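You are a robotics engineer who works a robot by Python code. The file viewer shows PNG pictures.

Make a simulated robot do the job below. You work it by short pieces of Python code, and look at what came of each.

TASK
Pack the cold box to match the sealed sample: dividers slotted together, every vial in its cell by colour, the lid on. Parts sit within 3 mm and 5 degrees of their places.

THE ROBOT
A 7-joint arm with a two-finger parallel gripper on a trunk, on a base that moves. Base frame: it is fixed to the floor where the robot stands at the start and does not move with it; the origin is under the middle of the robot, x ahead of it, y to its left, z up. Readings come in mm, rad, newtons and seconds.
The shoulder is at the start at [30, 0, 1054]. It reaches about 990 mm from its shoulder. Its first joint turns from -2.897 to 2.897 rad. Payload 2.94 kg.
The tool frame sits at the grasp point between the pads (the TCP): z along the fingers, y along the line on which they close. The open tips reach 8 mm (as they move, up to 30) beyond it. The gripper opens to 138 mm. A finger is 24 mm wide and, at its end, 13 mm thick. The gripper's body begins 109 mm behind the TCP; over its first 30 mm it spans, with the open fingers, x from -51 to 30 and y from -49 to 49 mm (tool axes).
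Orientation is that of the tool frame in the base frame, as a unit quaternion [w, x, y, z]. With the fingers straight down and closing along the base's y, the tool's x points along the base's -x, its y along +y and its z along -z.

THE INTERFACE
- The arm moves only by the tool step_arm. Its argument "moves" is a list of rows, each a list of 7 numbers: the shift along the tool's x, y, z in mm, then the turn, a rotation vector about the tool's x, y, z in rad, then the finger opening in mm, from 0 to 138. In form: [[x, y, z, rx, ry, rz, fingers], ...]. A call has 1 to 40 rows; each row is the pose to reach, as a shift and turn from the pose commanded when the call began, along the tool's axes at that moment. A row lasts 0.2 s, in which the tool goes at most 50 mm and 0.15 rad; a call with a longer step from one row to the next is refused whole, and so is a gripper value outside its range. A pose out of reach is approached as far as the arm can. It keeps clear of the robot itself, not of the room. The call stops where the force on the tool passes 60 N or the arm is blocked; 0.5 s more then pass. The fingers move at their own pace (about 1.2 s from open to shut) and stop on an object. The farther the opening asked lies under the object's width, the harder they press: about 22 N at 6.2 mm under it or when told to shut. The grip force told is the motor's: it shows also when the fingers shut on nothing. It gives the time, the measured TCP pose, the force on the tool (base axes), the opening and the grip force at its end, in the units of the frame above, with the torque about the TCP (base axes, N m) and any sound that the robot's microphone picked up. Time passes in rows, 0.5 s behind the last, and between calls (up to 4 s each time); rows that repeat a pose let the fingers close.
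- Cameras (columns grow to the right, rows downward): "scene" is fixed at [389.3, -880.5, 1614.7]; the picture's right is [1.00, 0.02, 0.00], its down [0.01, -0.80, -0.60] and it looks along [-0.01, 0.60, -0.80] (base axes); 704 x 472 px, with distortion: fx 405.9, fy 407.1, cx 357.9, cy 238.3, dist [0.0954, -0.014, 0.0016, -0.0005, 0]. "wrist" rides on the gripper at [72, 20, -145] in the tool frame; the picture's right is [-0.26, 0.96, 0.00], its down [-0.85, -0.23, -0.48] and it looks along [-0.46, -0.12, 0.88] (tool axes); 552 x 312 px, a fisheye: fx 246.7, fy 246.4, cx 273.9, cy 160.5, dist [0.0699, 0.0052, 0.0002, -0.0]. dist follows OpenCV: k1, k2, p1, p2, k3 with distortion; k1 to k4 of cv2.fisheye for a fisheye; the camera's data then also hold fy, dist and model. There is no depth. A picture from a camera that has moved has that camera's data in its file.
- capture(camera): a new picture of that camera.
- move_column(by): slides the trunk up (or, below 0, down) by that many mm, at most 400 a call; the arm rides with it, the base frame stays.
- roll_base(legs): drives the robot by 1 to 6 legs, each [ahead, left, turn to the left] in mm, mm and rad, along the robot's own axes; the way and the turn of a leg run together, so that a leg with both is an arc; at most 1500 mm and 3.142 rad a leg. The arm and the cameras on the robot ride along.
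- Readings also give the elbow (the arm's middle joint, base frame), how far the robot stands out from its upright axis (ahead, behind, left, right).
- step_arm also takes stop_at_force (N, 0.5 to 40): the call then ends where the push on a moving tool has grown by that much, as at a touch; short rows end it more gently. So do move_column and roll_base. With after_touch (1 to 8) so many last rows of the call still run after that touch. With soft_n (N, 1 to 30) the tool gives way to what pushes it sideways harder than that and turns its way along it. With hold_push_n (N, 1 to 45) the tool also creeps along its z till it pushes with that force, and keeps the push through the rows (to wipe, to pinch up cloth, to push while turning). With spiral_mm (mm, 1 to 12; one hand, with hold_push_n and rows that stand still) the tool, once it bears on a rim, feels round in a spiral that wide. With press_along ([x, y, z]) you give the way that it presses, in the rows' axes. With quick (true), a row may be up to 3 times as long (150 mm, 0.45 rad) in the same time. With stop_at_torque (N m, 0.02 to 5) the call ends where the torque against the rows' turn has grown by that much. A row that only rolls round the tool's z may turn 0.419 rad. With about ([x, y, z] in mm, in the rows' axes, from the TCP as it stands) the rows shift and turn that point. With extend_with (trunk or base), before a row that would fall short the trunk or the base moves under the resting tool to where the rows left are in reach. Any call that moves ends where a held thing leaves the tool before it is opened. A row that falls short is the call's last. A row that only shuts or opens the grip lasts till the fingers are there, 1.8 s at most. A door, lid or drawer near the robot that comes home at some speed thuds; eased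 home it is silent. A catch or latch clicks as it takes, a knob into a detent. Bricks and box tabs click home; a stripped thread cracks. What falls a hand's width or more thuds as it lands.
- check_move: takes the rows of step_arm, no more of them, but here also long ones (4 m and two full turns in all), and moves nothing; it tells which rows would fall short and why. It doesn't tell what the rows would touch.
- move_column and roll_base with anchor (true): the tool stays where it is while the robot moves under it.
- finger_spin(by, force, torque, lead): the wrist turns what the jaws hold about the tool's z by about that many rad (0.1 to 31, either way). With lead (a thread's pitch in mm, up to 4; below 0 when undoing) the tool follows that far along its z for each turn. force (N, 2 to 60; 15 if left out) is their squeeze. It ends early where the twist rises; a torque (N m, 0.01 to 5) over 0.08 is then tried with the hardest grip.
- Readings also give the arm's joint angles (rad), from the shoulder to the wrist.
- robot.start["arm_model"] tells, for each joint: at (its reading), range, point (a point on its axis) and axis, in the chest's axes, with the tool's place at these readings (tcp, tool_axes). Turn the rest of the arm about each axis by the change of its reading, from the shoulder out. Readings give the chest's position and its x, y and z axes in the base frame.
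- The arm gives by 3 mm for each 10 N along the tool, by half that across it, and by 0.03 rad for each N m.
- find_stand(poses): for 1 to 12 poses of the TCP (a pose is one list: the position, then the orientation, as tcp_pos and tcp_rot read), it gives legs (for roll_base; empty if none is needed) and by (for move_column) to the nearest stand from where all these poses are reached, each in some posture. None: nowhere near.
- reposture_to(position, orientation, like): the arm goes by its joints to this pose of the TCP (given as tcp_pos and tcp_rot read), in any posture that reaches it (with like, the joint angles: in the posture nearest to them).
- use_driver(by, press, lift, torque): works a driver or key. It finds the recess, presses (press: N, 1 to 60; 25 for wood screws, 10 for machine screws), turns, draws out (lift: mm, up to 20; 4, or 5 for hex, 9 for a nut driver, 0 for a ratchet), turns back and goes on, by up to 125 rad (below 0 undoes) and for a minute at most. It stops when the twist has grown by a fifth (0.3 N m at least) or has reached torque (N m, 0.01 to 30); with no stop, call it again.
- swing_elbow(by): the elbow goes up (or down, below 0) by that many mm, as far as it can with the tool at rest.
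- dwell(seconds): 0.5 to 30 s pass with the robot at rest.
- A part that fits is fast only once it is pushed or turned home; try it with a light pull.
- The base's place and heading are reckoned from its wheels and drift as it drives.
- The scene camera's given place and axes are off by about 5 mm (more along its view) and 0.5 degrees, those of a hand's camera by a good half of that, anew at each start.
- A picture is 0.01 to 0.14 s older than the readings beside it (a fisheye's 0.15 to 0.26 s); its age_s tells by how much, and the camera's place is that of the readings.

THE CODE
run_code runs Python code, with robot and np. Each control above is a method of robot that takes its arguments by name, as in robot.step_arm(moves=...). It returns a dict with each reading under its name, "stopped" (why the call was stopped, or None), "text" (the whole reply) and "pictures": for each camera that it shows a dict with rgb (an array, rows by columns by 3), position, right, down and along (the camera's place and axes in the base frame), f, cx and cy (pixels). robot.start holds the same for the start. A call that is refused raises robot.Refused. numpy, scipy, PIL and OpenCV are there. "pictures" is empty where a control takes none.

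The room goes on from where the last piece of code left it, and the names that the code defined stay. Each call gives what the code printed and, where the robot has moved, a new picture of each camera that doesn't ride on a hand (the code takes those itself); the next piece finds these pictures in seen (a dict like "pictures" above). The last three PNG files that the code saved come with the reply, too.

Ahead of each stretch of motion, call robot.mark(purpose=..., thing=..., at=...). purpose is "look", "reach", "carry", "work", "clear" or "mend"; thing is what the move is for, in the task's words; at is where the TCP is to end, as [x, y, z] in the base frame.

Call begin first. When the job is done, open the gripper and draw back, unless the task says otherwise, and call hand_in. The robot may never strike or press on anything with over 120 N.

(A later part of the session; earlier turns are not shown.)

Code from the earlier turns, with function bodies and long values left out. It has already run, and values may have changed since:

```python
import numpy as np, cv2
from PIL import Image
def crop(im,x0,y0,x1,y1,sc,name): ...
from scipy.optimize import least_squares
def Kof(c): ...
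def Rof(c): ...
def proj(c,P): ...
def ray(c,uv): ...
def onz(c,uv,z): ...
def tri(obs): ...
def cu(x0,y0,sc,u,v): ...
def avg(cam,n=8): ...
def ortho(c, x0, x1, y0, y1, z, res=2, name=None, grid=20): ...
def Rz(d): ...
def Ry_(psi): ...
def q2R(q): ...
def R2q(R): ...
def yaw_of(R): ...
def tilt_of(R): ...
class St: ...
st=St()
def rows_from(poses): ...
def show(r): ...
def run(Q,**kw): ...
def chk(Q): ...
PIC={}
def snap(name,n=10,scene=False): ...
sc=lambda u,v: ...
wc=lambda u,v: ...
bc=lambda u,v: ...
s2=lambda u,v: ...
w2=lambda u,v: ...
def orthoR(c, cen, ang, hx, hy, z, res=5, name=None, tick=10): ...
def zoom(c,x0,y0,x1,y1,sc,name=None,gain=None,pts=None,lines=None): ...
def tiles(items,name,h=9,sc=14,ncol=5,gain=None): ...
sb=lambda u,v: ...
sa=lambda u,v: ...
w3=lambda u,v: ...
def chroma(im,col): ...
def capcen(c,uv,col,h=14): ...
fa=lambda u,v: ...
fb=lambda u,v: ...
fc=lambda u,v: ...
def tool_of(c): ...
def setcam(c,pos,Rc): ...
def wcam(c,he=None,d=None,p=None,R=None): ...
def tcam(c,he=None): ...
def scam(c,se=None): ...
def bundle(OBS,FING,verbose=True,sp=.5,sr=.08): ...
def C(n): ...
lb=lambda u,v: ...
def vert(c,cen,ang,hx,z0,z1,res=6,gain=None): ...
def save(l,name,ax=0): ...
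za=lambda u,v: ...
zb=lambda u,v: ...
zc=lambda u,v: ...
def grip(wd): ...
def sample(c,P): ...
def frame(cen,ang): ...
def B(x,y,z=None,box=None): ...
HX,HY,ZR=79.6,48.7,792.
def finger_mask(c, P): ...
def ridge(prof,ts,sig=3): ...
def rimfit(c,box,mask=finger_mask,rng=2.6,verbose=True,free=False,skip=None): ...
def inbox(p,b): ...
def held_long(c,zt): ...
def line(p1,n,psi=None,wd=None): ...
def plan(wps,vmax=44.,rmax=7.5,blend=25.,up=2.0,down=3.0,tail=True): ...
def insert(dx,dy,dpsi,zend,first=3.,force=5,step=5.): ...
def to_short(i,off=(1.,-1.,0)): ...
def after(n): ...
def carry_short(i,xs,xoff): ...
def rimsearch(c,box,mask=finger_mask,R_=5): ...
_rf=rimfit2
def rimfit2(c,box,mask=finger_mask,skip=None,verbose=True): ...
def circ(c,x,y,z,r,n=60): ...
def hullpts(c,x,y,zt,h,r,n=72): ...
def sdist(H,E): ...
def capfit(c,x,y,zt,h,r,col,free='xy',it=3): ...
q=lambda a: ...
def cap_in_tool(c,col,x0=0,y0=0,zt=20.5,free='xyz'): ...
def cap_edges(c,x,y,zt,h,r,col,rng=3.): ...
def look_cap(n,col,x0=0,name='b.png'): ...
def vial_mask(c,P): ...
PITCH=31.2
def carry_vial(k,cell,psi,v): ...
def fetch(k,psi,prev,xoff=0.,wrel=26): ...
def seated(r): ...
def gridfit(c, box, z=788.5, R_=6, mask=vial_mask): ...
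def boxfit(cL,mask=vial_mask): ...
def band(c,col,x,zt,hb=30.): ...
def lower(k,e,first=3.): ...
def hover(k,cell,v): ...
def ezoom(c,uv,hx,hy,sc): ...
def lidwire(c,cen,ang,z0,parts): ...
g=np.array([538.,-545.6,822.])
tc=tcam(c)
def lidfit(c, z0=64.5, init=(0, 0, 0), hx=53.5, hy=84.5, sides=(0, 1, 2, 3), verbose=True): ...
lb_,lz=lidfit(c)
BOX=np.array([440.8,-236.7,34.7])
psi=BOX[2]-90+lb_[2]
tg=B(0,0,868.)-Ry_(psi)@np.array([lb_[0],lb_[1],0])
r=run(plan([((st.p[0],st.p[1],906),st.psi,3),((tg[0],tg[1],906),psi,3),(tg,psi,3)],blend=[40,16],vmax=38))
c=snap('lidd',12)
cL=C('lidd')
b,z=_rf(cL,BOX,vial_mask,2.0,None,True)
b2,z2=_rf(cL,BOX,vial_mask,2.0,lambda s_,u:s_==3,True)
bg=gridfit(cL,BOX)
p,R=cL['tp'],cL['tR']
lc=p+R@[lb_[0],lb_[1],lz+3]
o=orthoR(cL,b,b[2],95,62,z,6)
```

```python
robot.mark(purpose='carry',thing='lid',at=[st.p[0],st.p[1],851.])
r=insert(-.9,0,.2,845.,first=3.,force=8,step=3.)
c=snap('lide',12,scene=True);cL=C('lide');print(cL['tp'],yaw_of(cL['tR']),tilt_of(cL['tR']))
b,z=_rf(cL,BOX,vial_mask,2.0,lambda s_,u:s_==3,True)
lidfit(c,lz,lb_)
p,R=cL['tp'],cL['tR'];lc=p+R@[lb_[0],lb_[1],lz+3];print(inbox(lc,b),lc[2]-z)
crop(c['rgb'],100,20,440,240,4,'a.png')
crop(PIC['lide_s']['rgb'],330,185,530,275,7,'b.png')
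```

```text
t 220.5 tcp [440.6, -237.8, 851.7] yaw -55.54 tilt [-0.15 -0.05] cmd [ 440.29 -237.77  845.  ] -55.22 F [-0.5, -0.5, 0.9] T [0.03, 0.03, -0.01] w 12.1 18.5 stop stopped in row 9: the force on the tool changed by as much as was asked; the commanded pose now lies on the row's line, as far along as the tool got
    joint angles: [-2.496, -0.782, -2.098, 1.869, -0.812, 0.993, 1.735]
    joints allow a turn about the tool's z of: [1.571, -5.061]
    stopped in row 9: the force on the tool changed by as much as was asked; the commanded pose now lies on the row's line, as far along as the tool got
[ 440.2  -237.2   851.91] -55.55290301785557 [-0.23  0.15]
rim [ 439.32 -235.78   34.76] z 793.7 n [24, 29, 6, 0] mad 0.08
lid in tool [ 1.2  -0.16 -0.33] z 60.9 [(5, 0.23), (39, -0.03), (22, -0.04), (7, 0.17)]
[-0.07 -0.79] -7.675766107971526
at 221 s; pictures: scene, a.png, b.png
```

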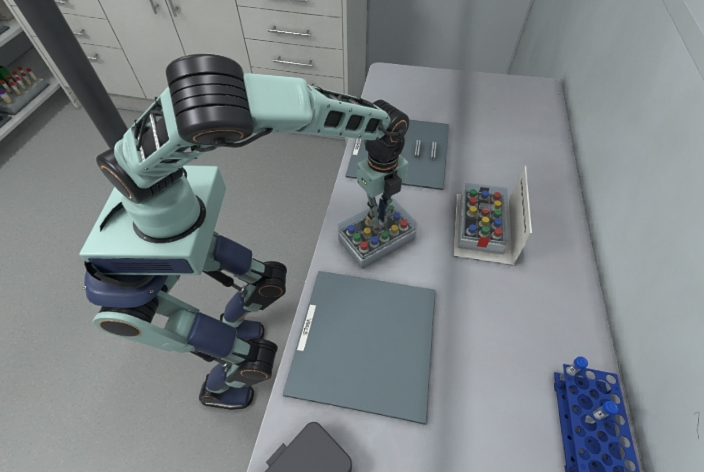

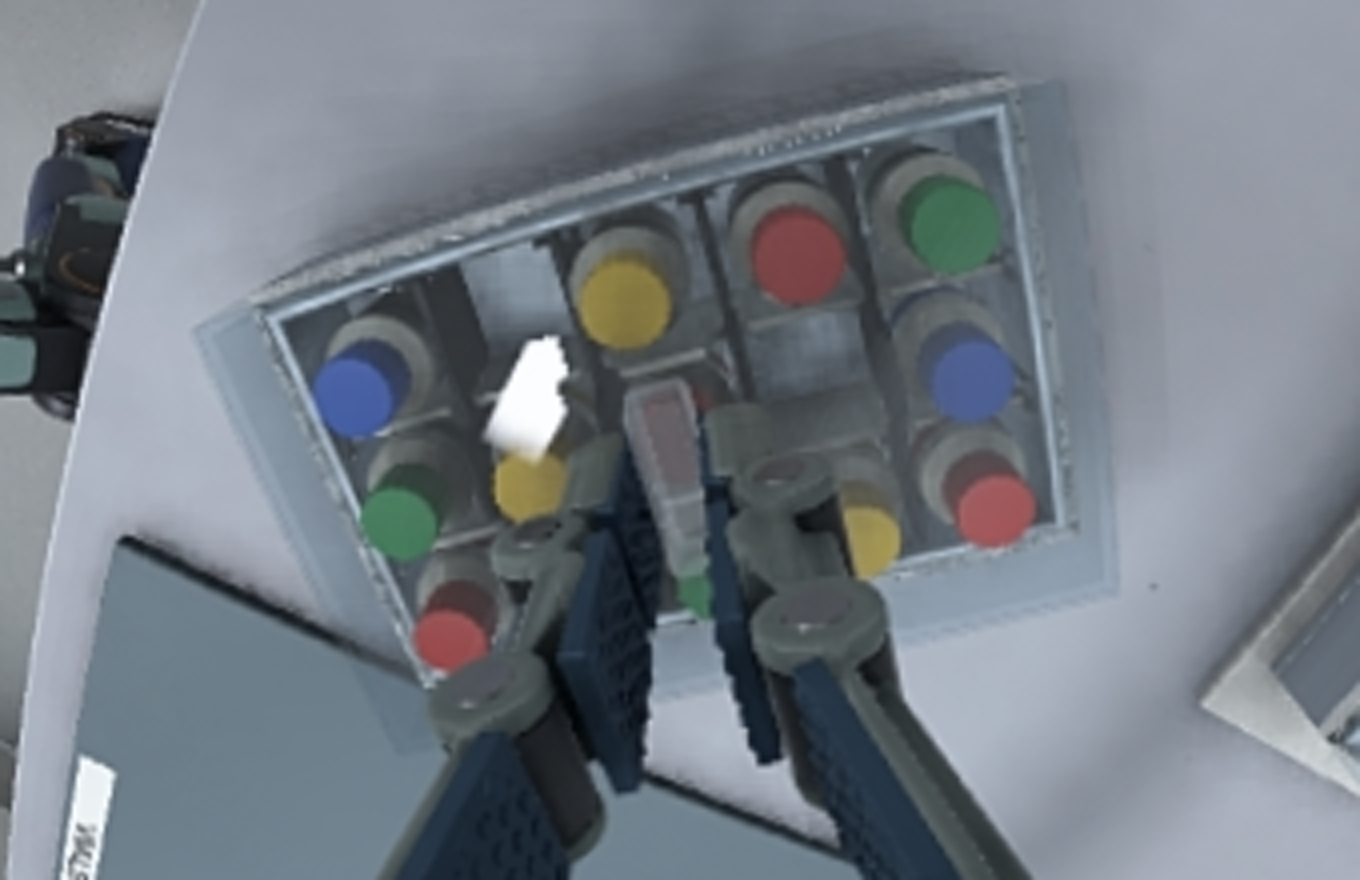

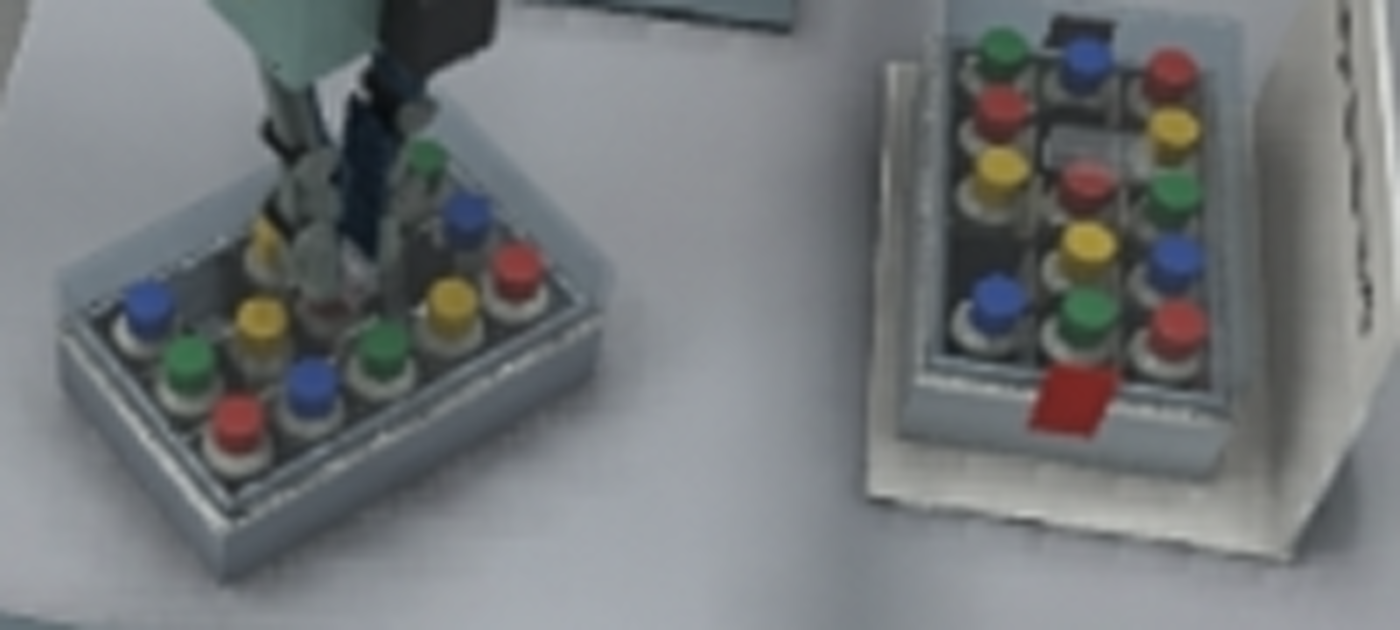

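```python
robot.mark(purpose='work',thing='lid',at=[st.p[0],st.p[1],850.])
tg=st.p.copy();tg[2]-=7.5
r=run(line(tg,4),stop_at_force=18)
if r['stopped']: st.p[2]=r['tcp_pos'][2]-.3
c=snap('lidf',12,scene=True);cL=C('lidf');print(cL['tp'],yaw_of(cL['tR']),tilt_of(cL['tR']))
b,z=_rf(cL,BOX,vial_mask,2.0,lambda s_,u:s_==3,True);print(cL['tp'][2]-z)
lidfit(c,lz,lb_)
crop(c['rgb'],100,20,440,240,4,'a.png')
```

```text
t 221.5 tcp [440.6, -237.8, 851.7] yaw -55.54 tilt [-0.1   0.05] cmd [ 440.29 -237.77  843.9 ] -55.22 F [-1.5, -1.5, 18.0] T [0.1, 0.2, 0.01] w 12.1 18.4 stop None
    joint angles: [-2.499, -0.785, -2.1, 1.866, -0.815, 0.993, 1.735]
    joints allow a turn about the tool's z of: [1.571, -5.061]
[ 440.22 -237.15  851.81] -55.54268952870688 [-0.19  0.17]
rim [ 439.58 -235.86   34.8 ] z 793.6 n [24, 29, 6, 0] mad 0.09
58.169713589561525
lid in tool [ 1.28 -0.07 -0.42] z 60.6 [(8, -0.1), (39, 0.01), (21, 0.09), (16, 0.0)]
at 222 s; pictures: scene, a.png
```

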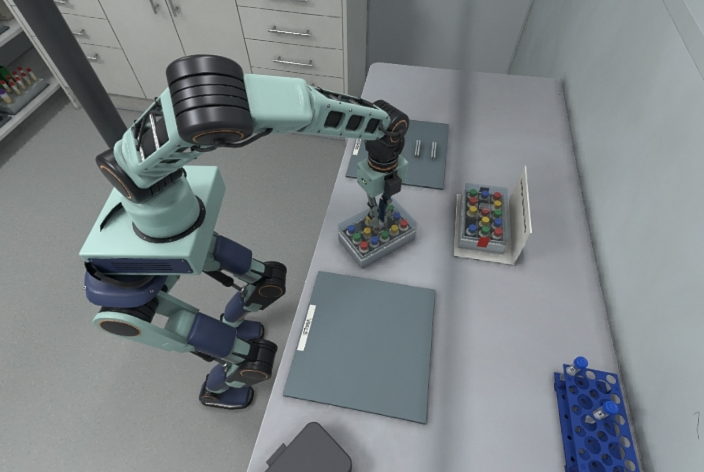

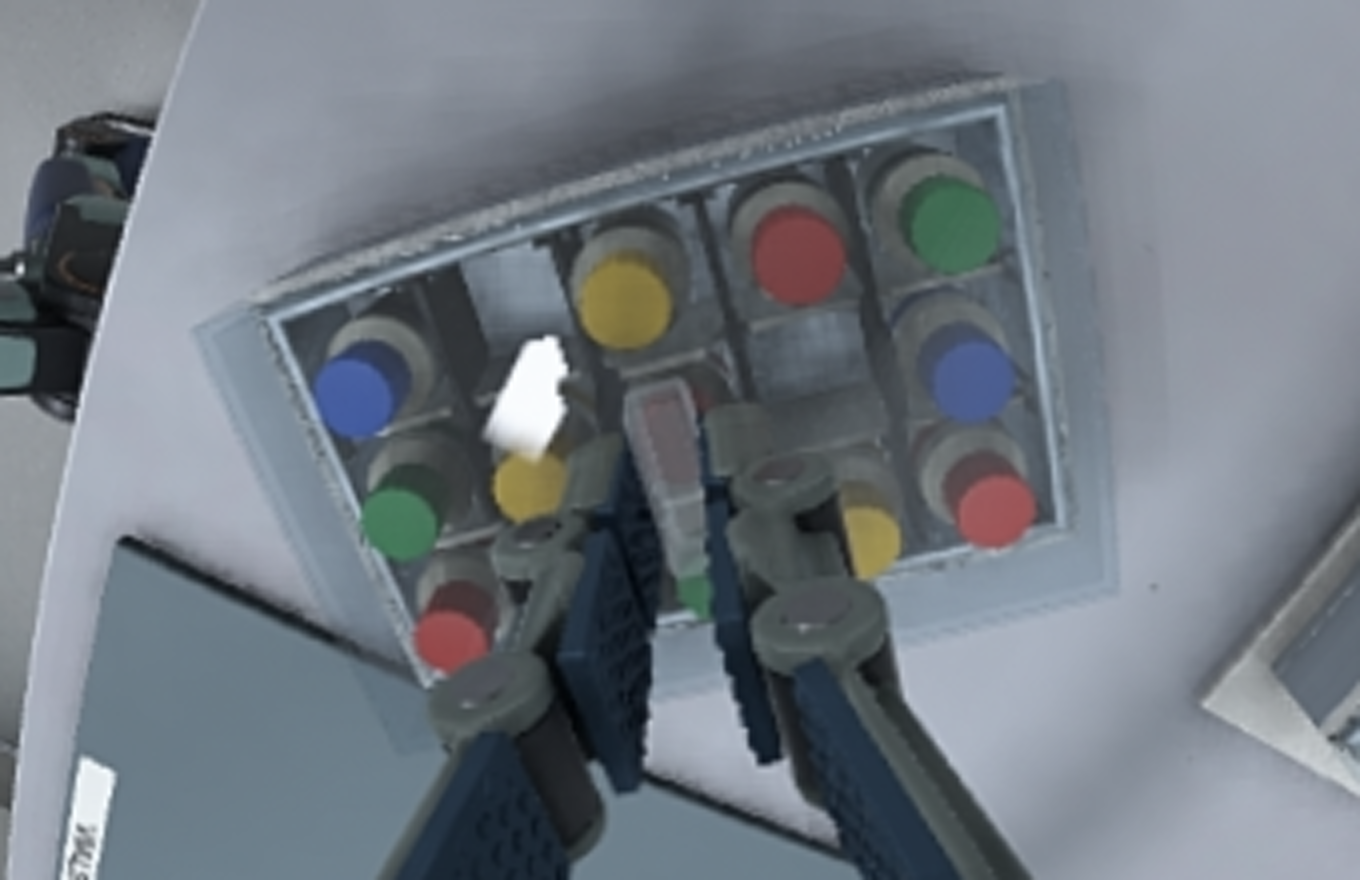

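```python
robot.mark(purpose='clear',thing='lid',at=[385.,-190.,965.])
tg=st.p.copy();tg[2]=850.3
run(line(tg,1))
grip(40)
r=run(plan([((st.p[0],st.p[1],905),st.psi,45),((415.,-205.,965.),st.psi,90)],blend=25))
c=snap('fin',12,scene=True);cL=C('fin')
crop(c['rgb'],100,0,460,220,3.6,'a.png')
crop(PIC['fin_s']['rgb'],330,165,540,275,6.5,'b.png')
save([orthoR(cL,BOX,BOX[2],95,62,811,5),orthoR(C('S0d'),(720.5,-184),80.6,95,62,811,5)],'c.png')
```

```text
t 222.0 tcp [440.2, -237.3, 851.7] yaw -55.54 tilt [-0.1   0.05] cmd [ 440.29 -237.77  850.3 ] -55.22 F [2.7, -1.8, 2.9] T [0.04, 0.01, 0.06] w 12.1 19.0 stop None
    joint angles: [-2.496, -0.78, -2.096, 1.871, -0.813, 0.991, 1.737]
    joints allow a turn about the tool's z of: [1.571, -5.061]
t 223.2 tcp [440.1, -237.3, 851.7] yaw -55.54 tilt [-0.1   0.05] cmd [ 440.29 -237.77  850.3 ] -55.22 F [-0.6, 0.0, 1.5] T [0.01, 0.02, 0.04] w 39.6 0.0 stop None
    mean force: [0.22, 0.01, 0.21]
    joint angles: [-2.496, -0.78, -2.096, 1.871, -0.813, 0.991, 1.737]
    joints allow a turn about the tool's z of: [1.571, -5.061]
t 225.4 tcp [415.4, -204.9, 964.3] yaw -55.18 tilt [-0.21 -0.15] cmd [ 415. -205.  965.] -55.22 F [0.0, -0.3, 0.3] T [-0.02, -0.02, 0.02] w 89.5 0.0 stop None
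    joint angles: [-2.421, -0.599, -1.892, 1.824, -0.616, 1.187, 1.691]
    joints allow a turn about the tool's z of: [1.571, -5.061]
at 225 s; pictures: scene, a.png, b.png, c.png
```

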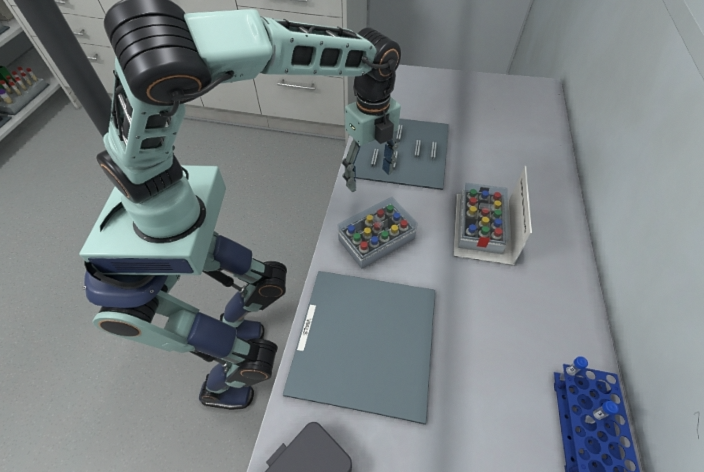

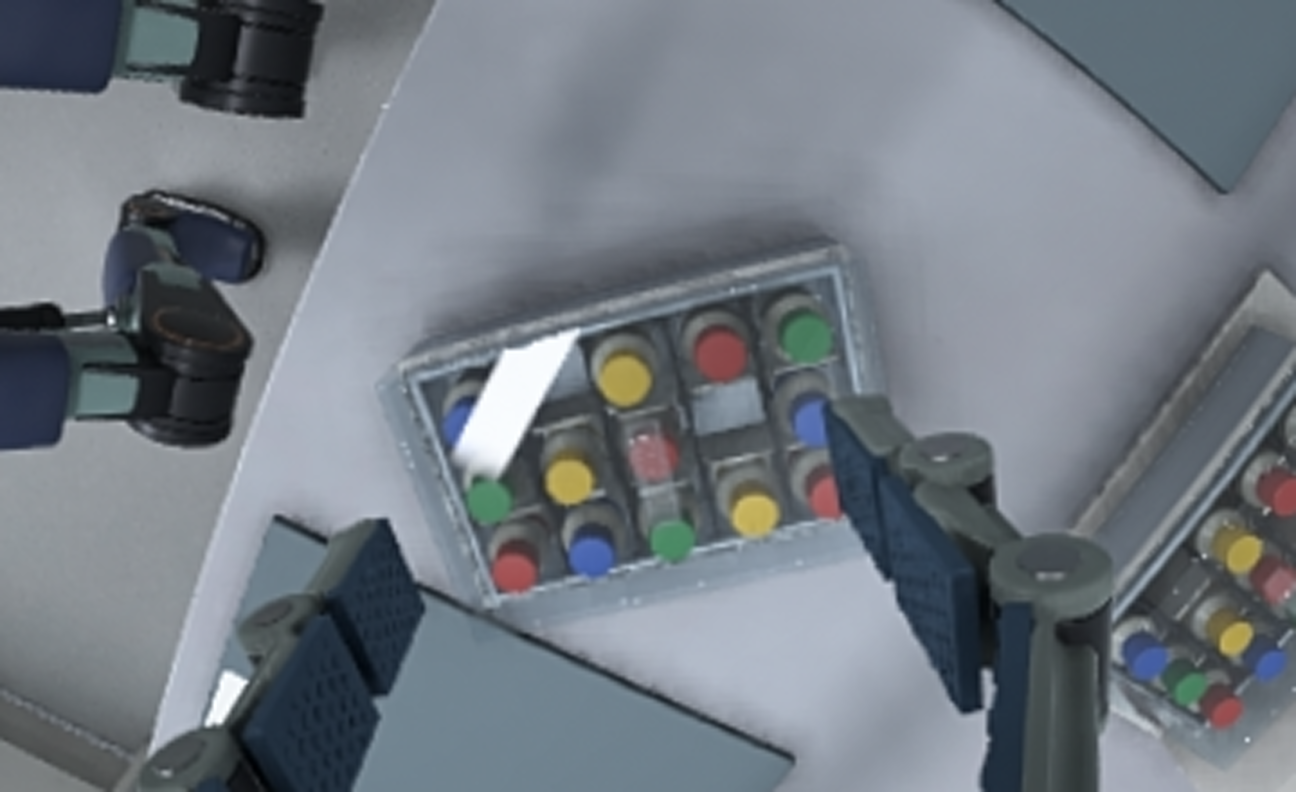

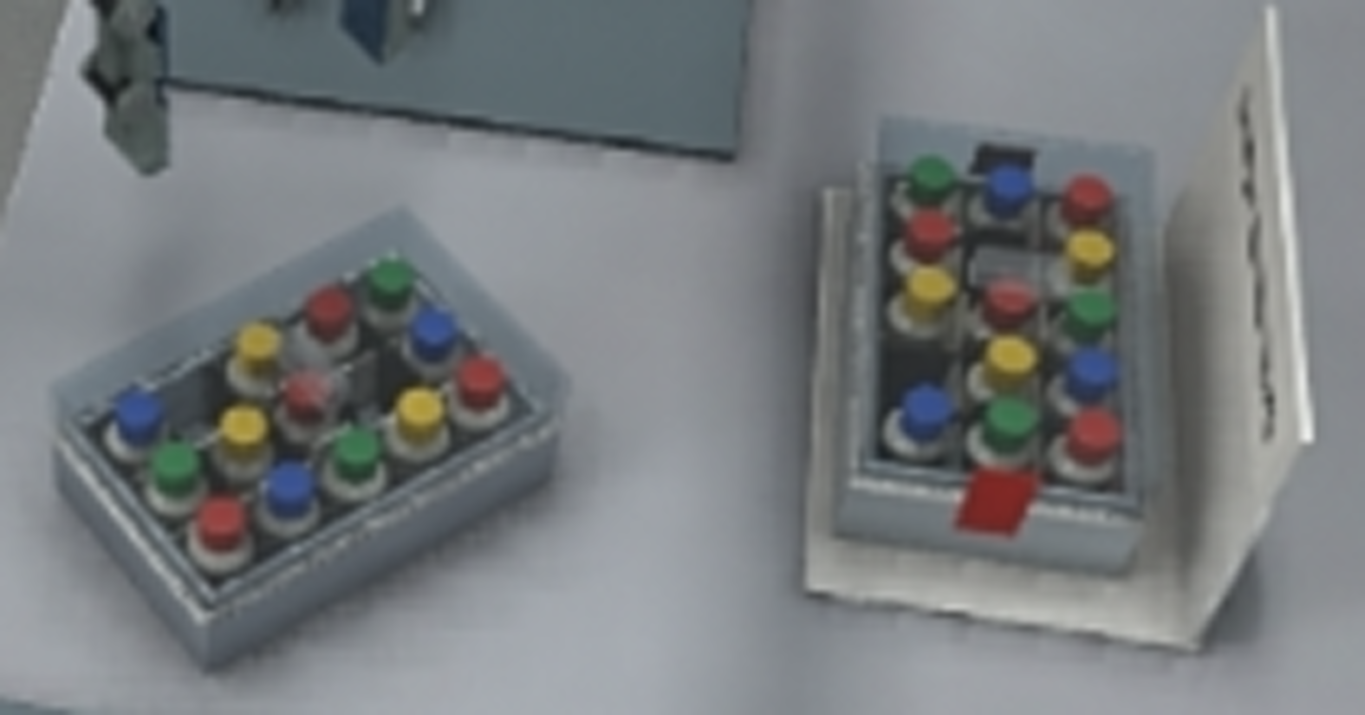

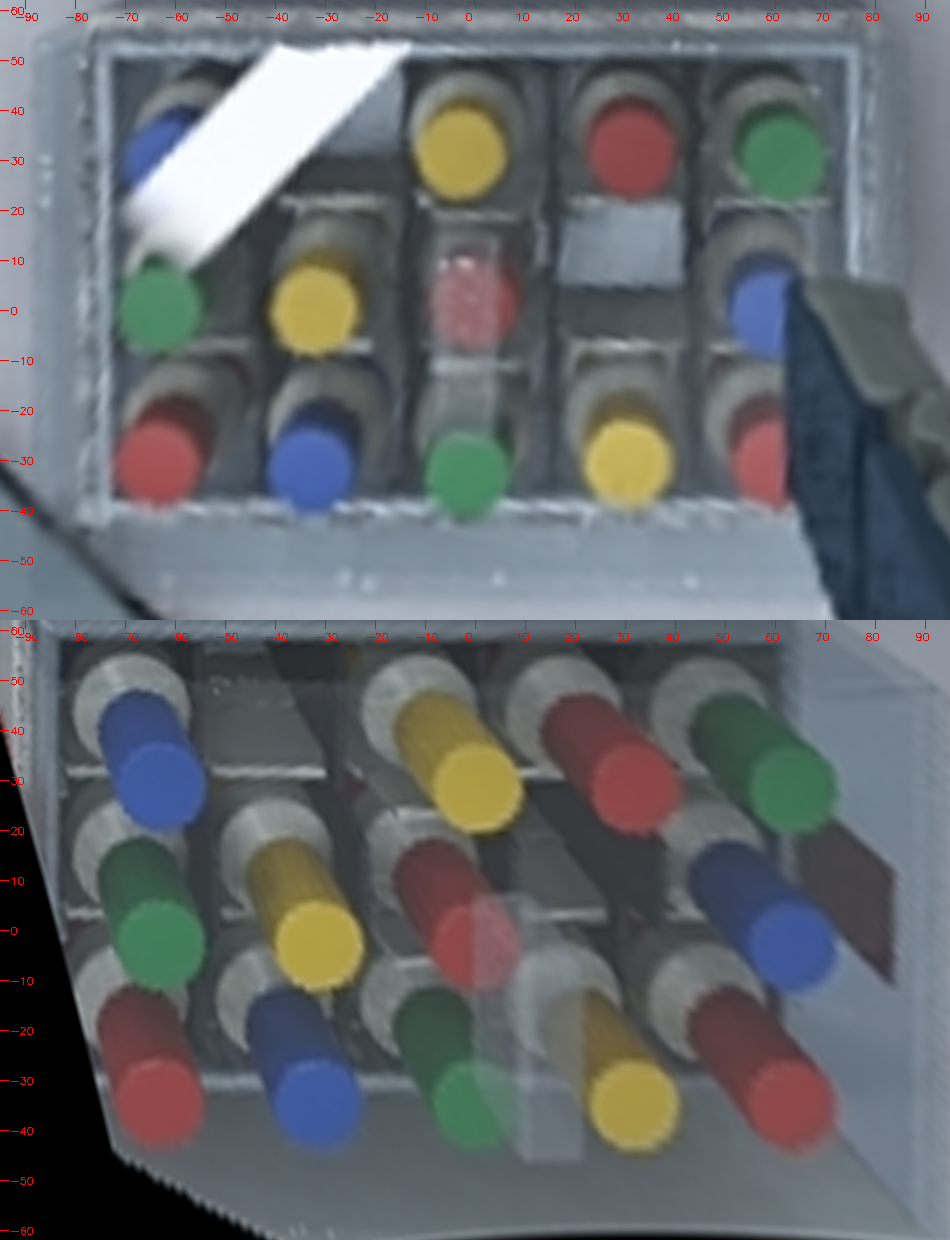

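```python
pat={1:'b-yrg',0:'gyr-b',-1:'rbgyr'}
for n in ('lidd','fin'):
    cL=C(n);b,z=_rf(cL,gridfit(cL,BOX,mask=vial_mask if n=='lidd' else (lambda c,P:np.zeros(P.shape[:-1],bool))),vial_mask if n=='lidd' else None,2.0,(lambda s_,u:s_==3) if n=='lidd' else None,True)
    for j,row in pat.items():
        out=[]
        for i,col in zip(range(-2,3),row):
            if col=='-': out.append('      -      ');continue
            P=B(i*PITCH,j*PITCH,0,b);u,m,ne=capfit(cL,P[0],P[1],z+19,13,8.6,col,'xy',4)
            d=inbox([u['x'],u['y']],b)-[i*PITCH,j*PITCH];out.append('%s %+.1f %+.1f  '%(col,*d))
        print(n,' '.join(out))
```

```text
rim [ 439.53 -236.35   34.95] z 792.7 n [24, 29, 5, 0] mad 0.08
lidd b +1.8 -1.5         -       y -2.4 -0.1   r +0.7 +0.0   g -0.2 -1.3  
lidd g +0.0 +0.7   y -0.4 +0.4   r -0.3 +1.4         -       b -2.3 -0.8  
lidd r -0.7 +1.0   b +6.1 -3.3   g -1.1 -1.6   y -0.5 +0.9   r -1.9 +0.3  
rim [ 440.59 -237.47   34.78] z 791.9 n [29, 23, 44, 50] mad 0.15
fin b +1.5 -2.1         -       y -2.4 +0.1   r +0.8 +0.0   g -0.1 -0.7  
fin g -0.2 +0.9   y -0.4 +0.1   r +0.3 +1.4         -       b -1.0 -3.8  
fin r -0.7 +0.9   b -1.2 -0.4   g -1.1 -0.7   y -0.1 +1.0   r -0.4 -2.7
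at 225 s; pictures: none, as the robot has not moved
```

Request:
hand_in()

```text
Handed in.
```

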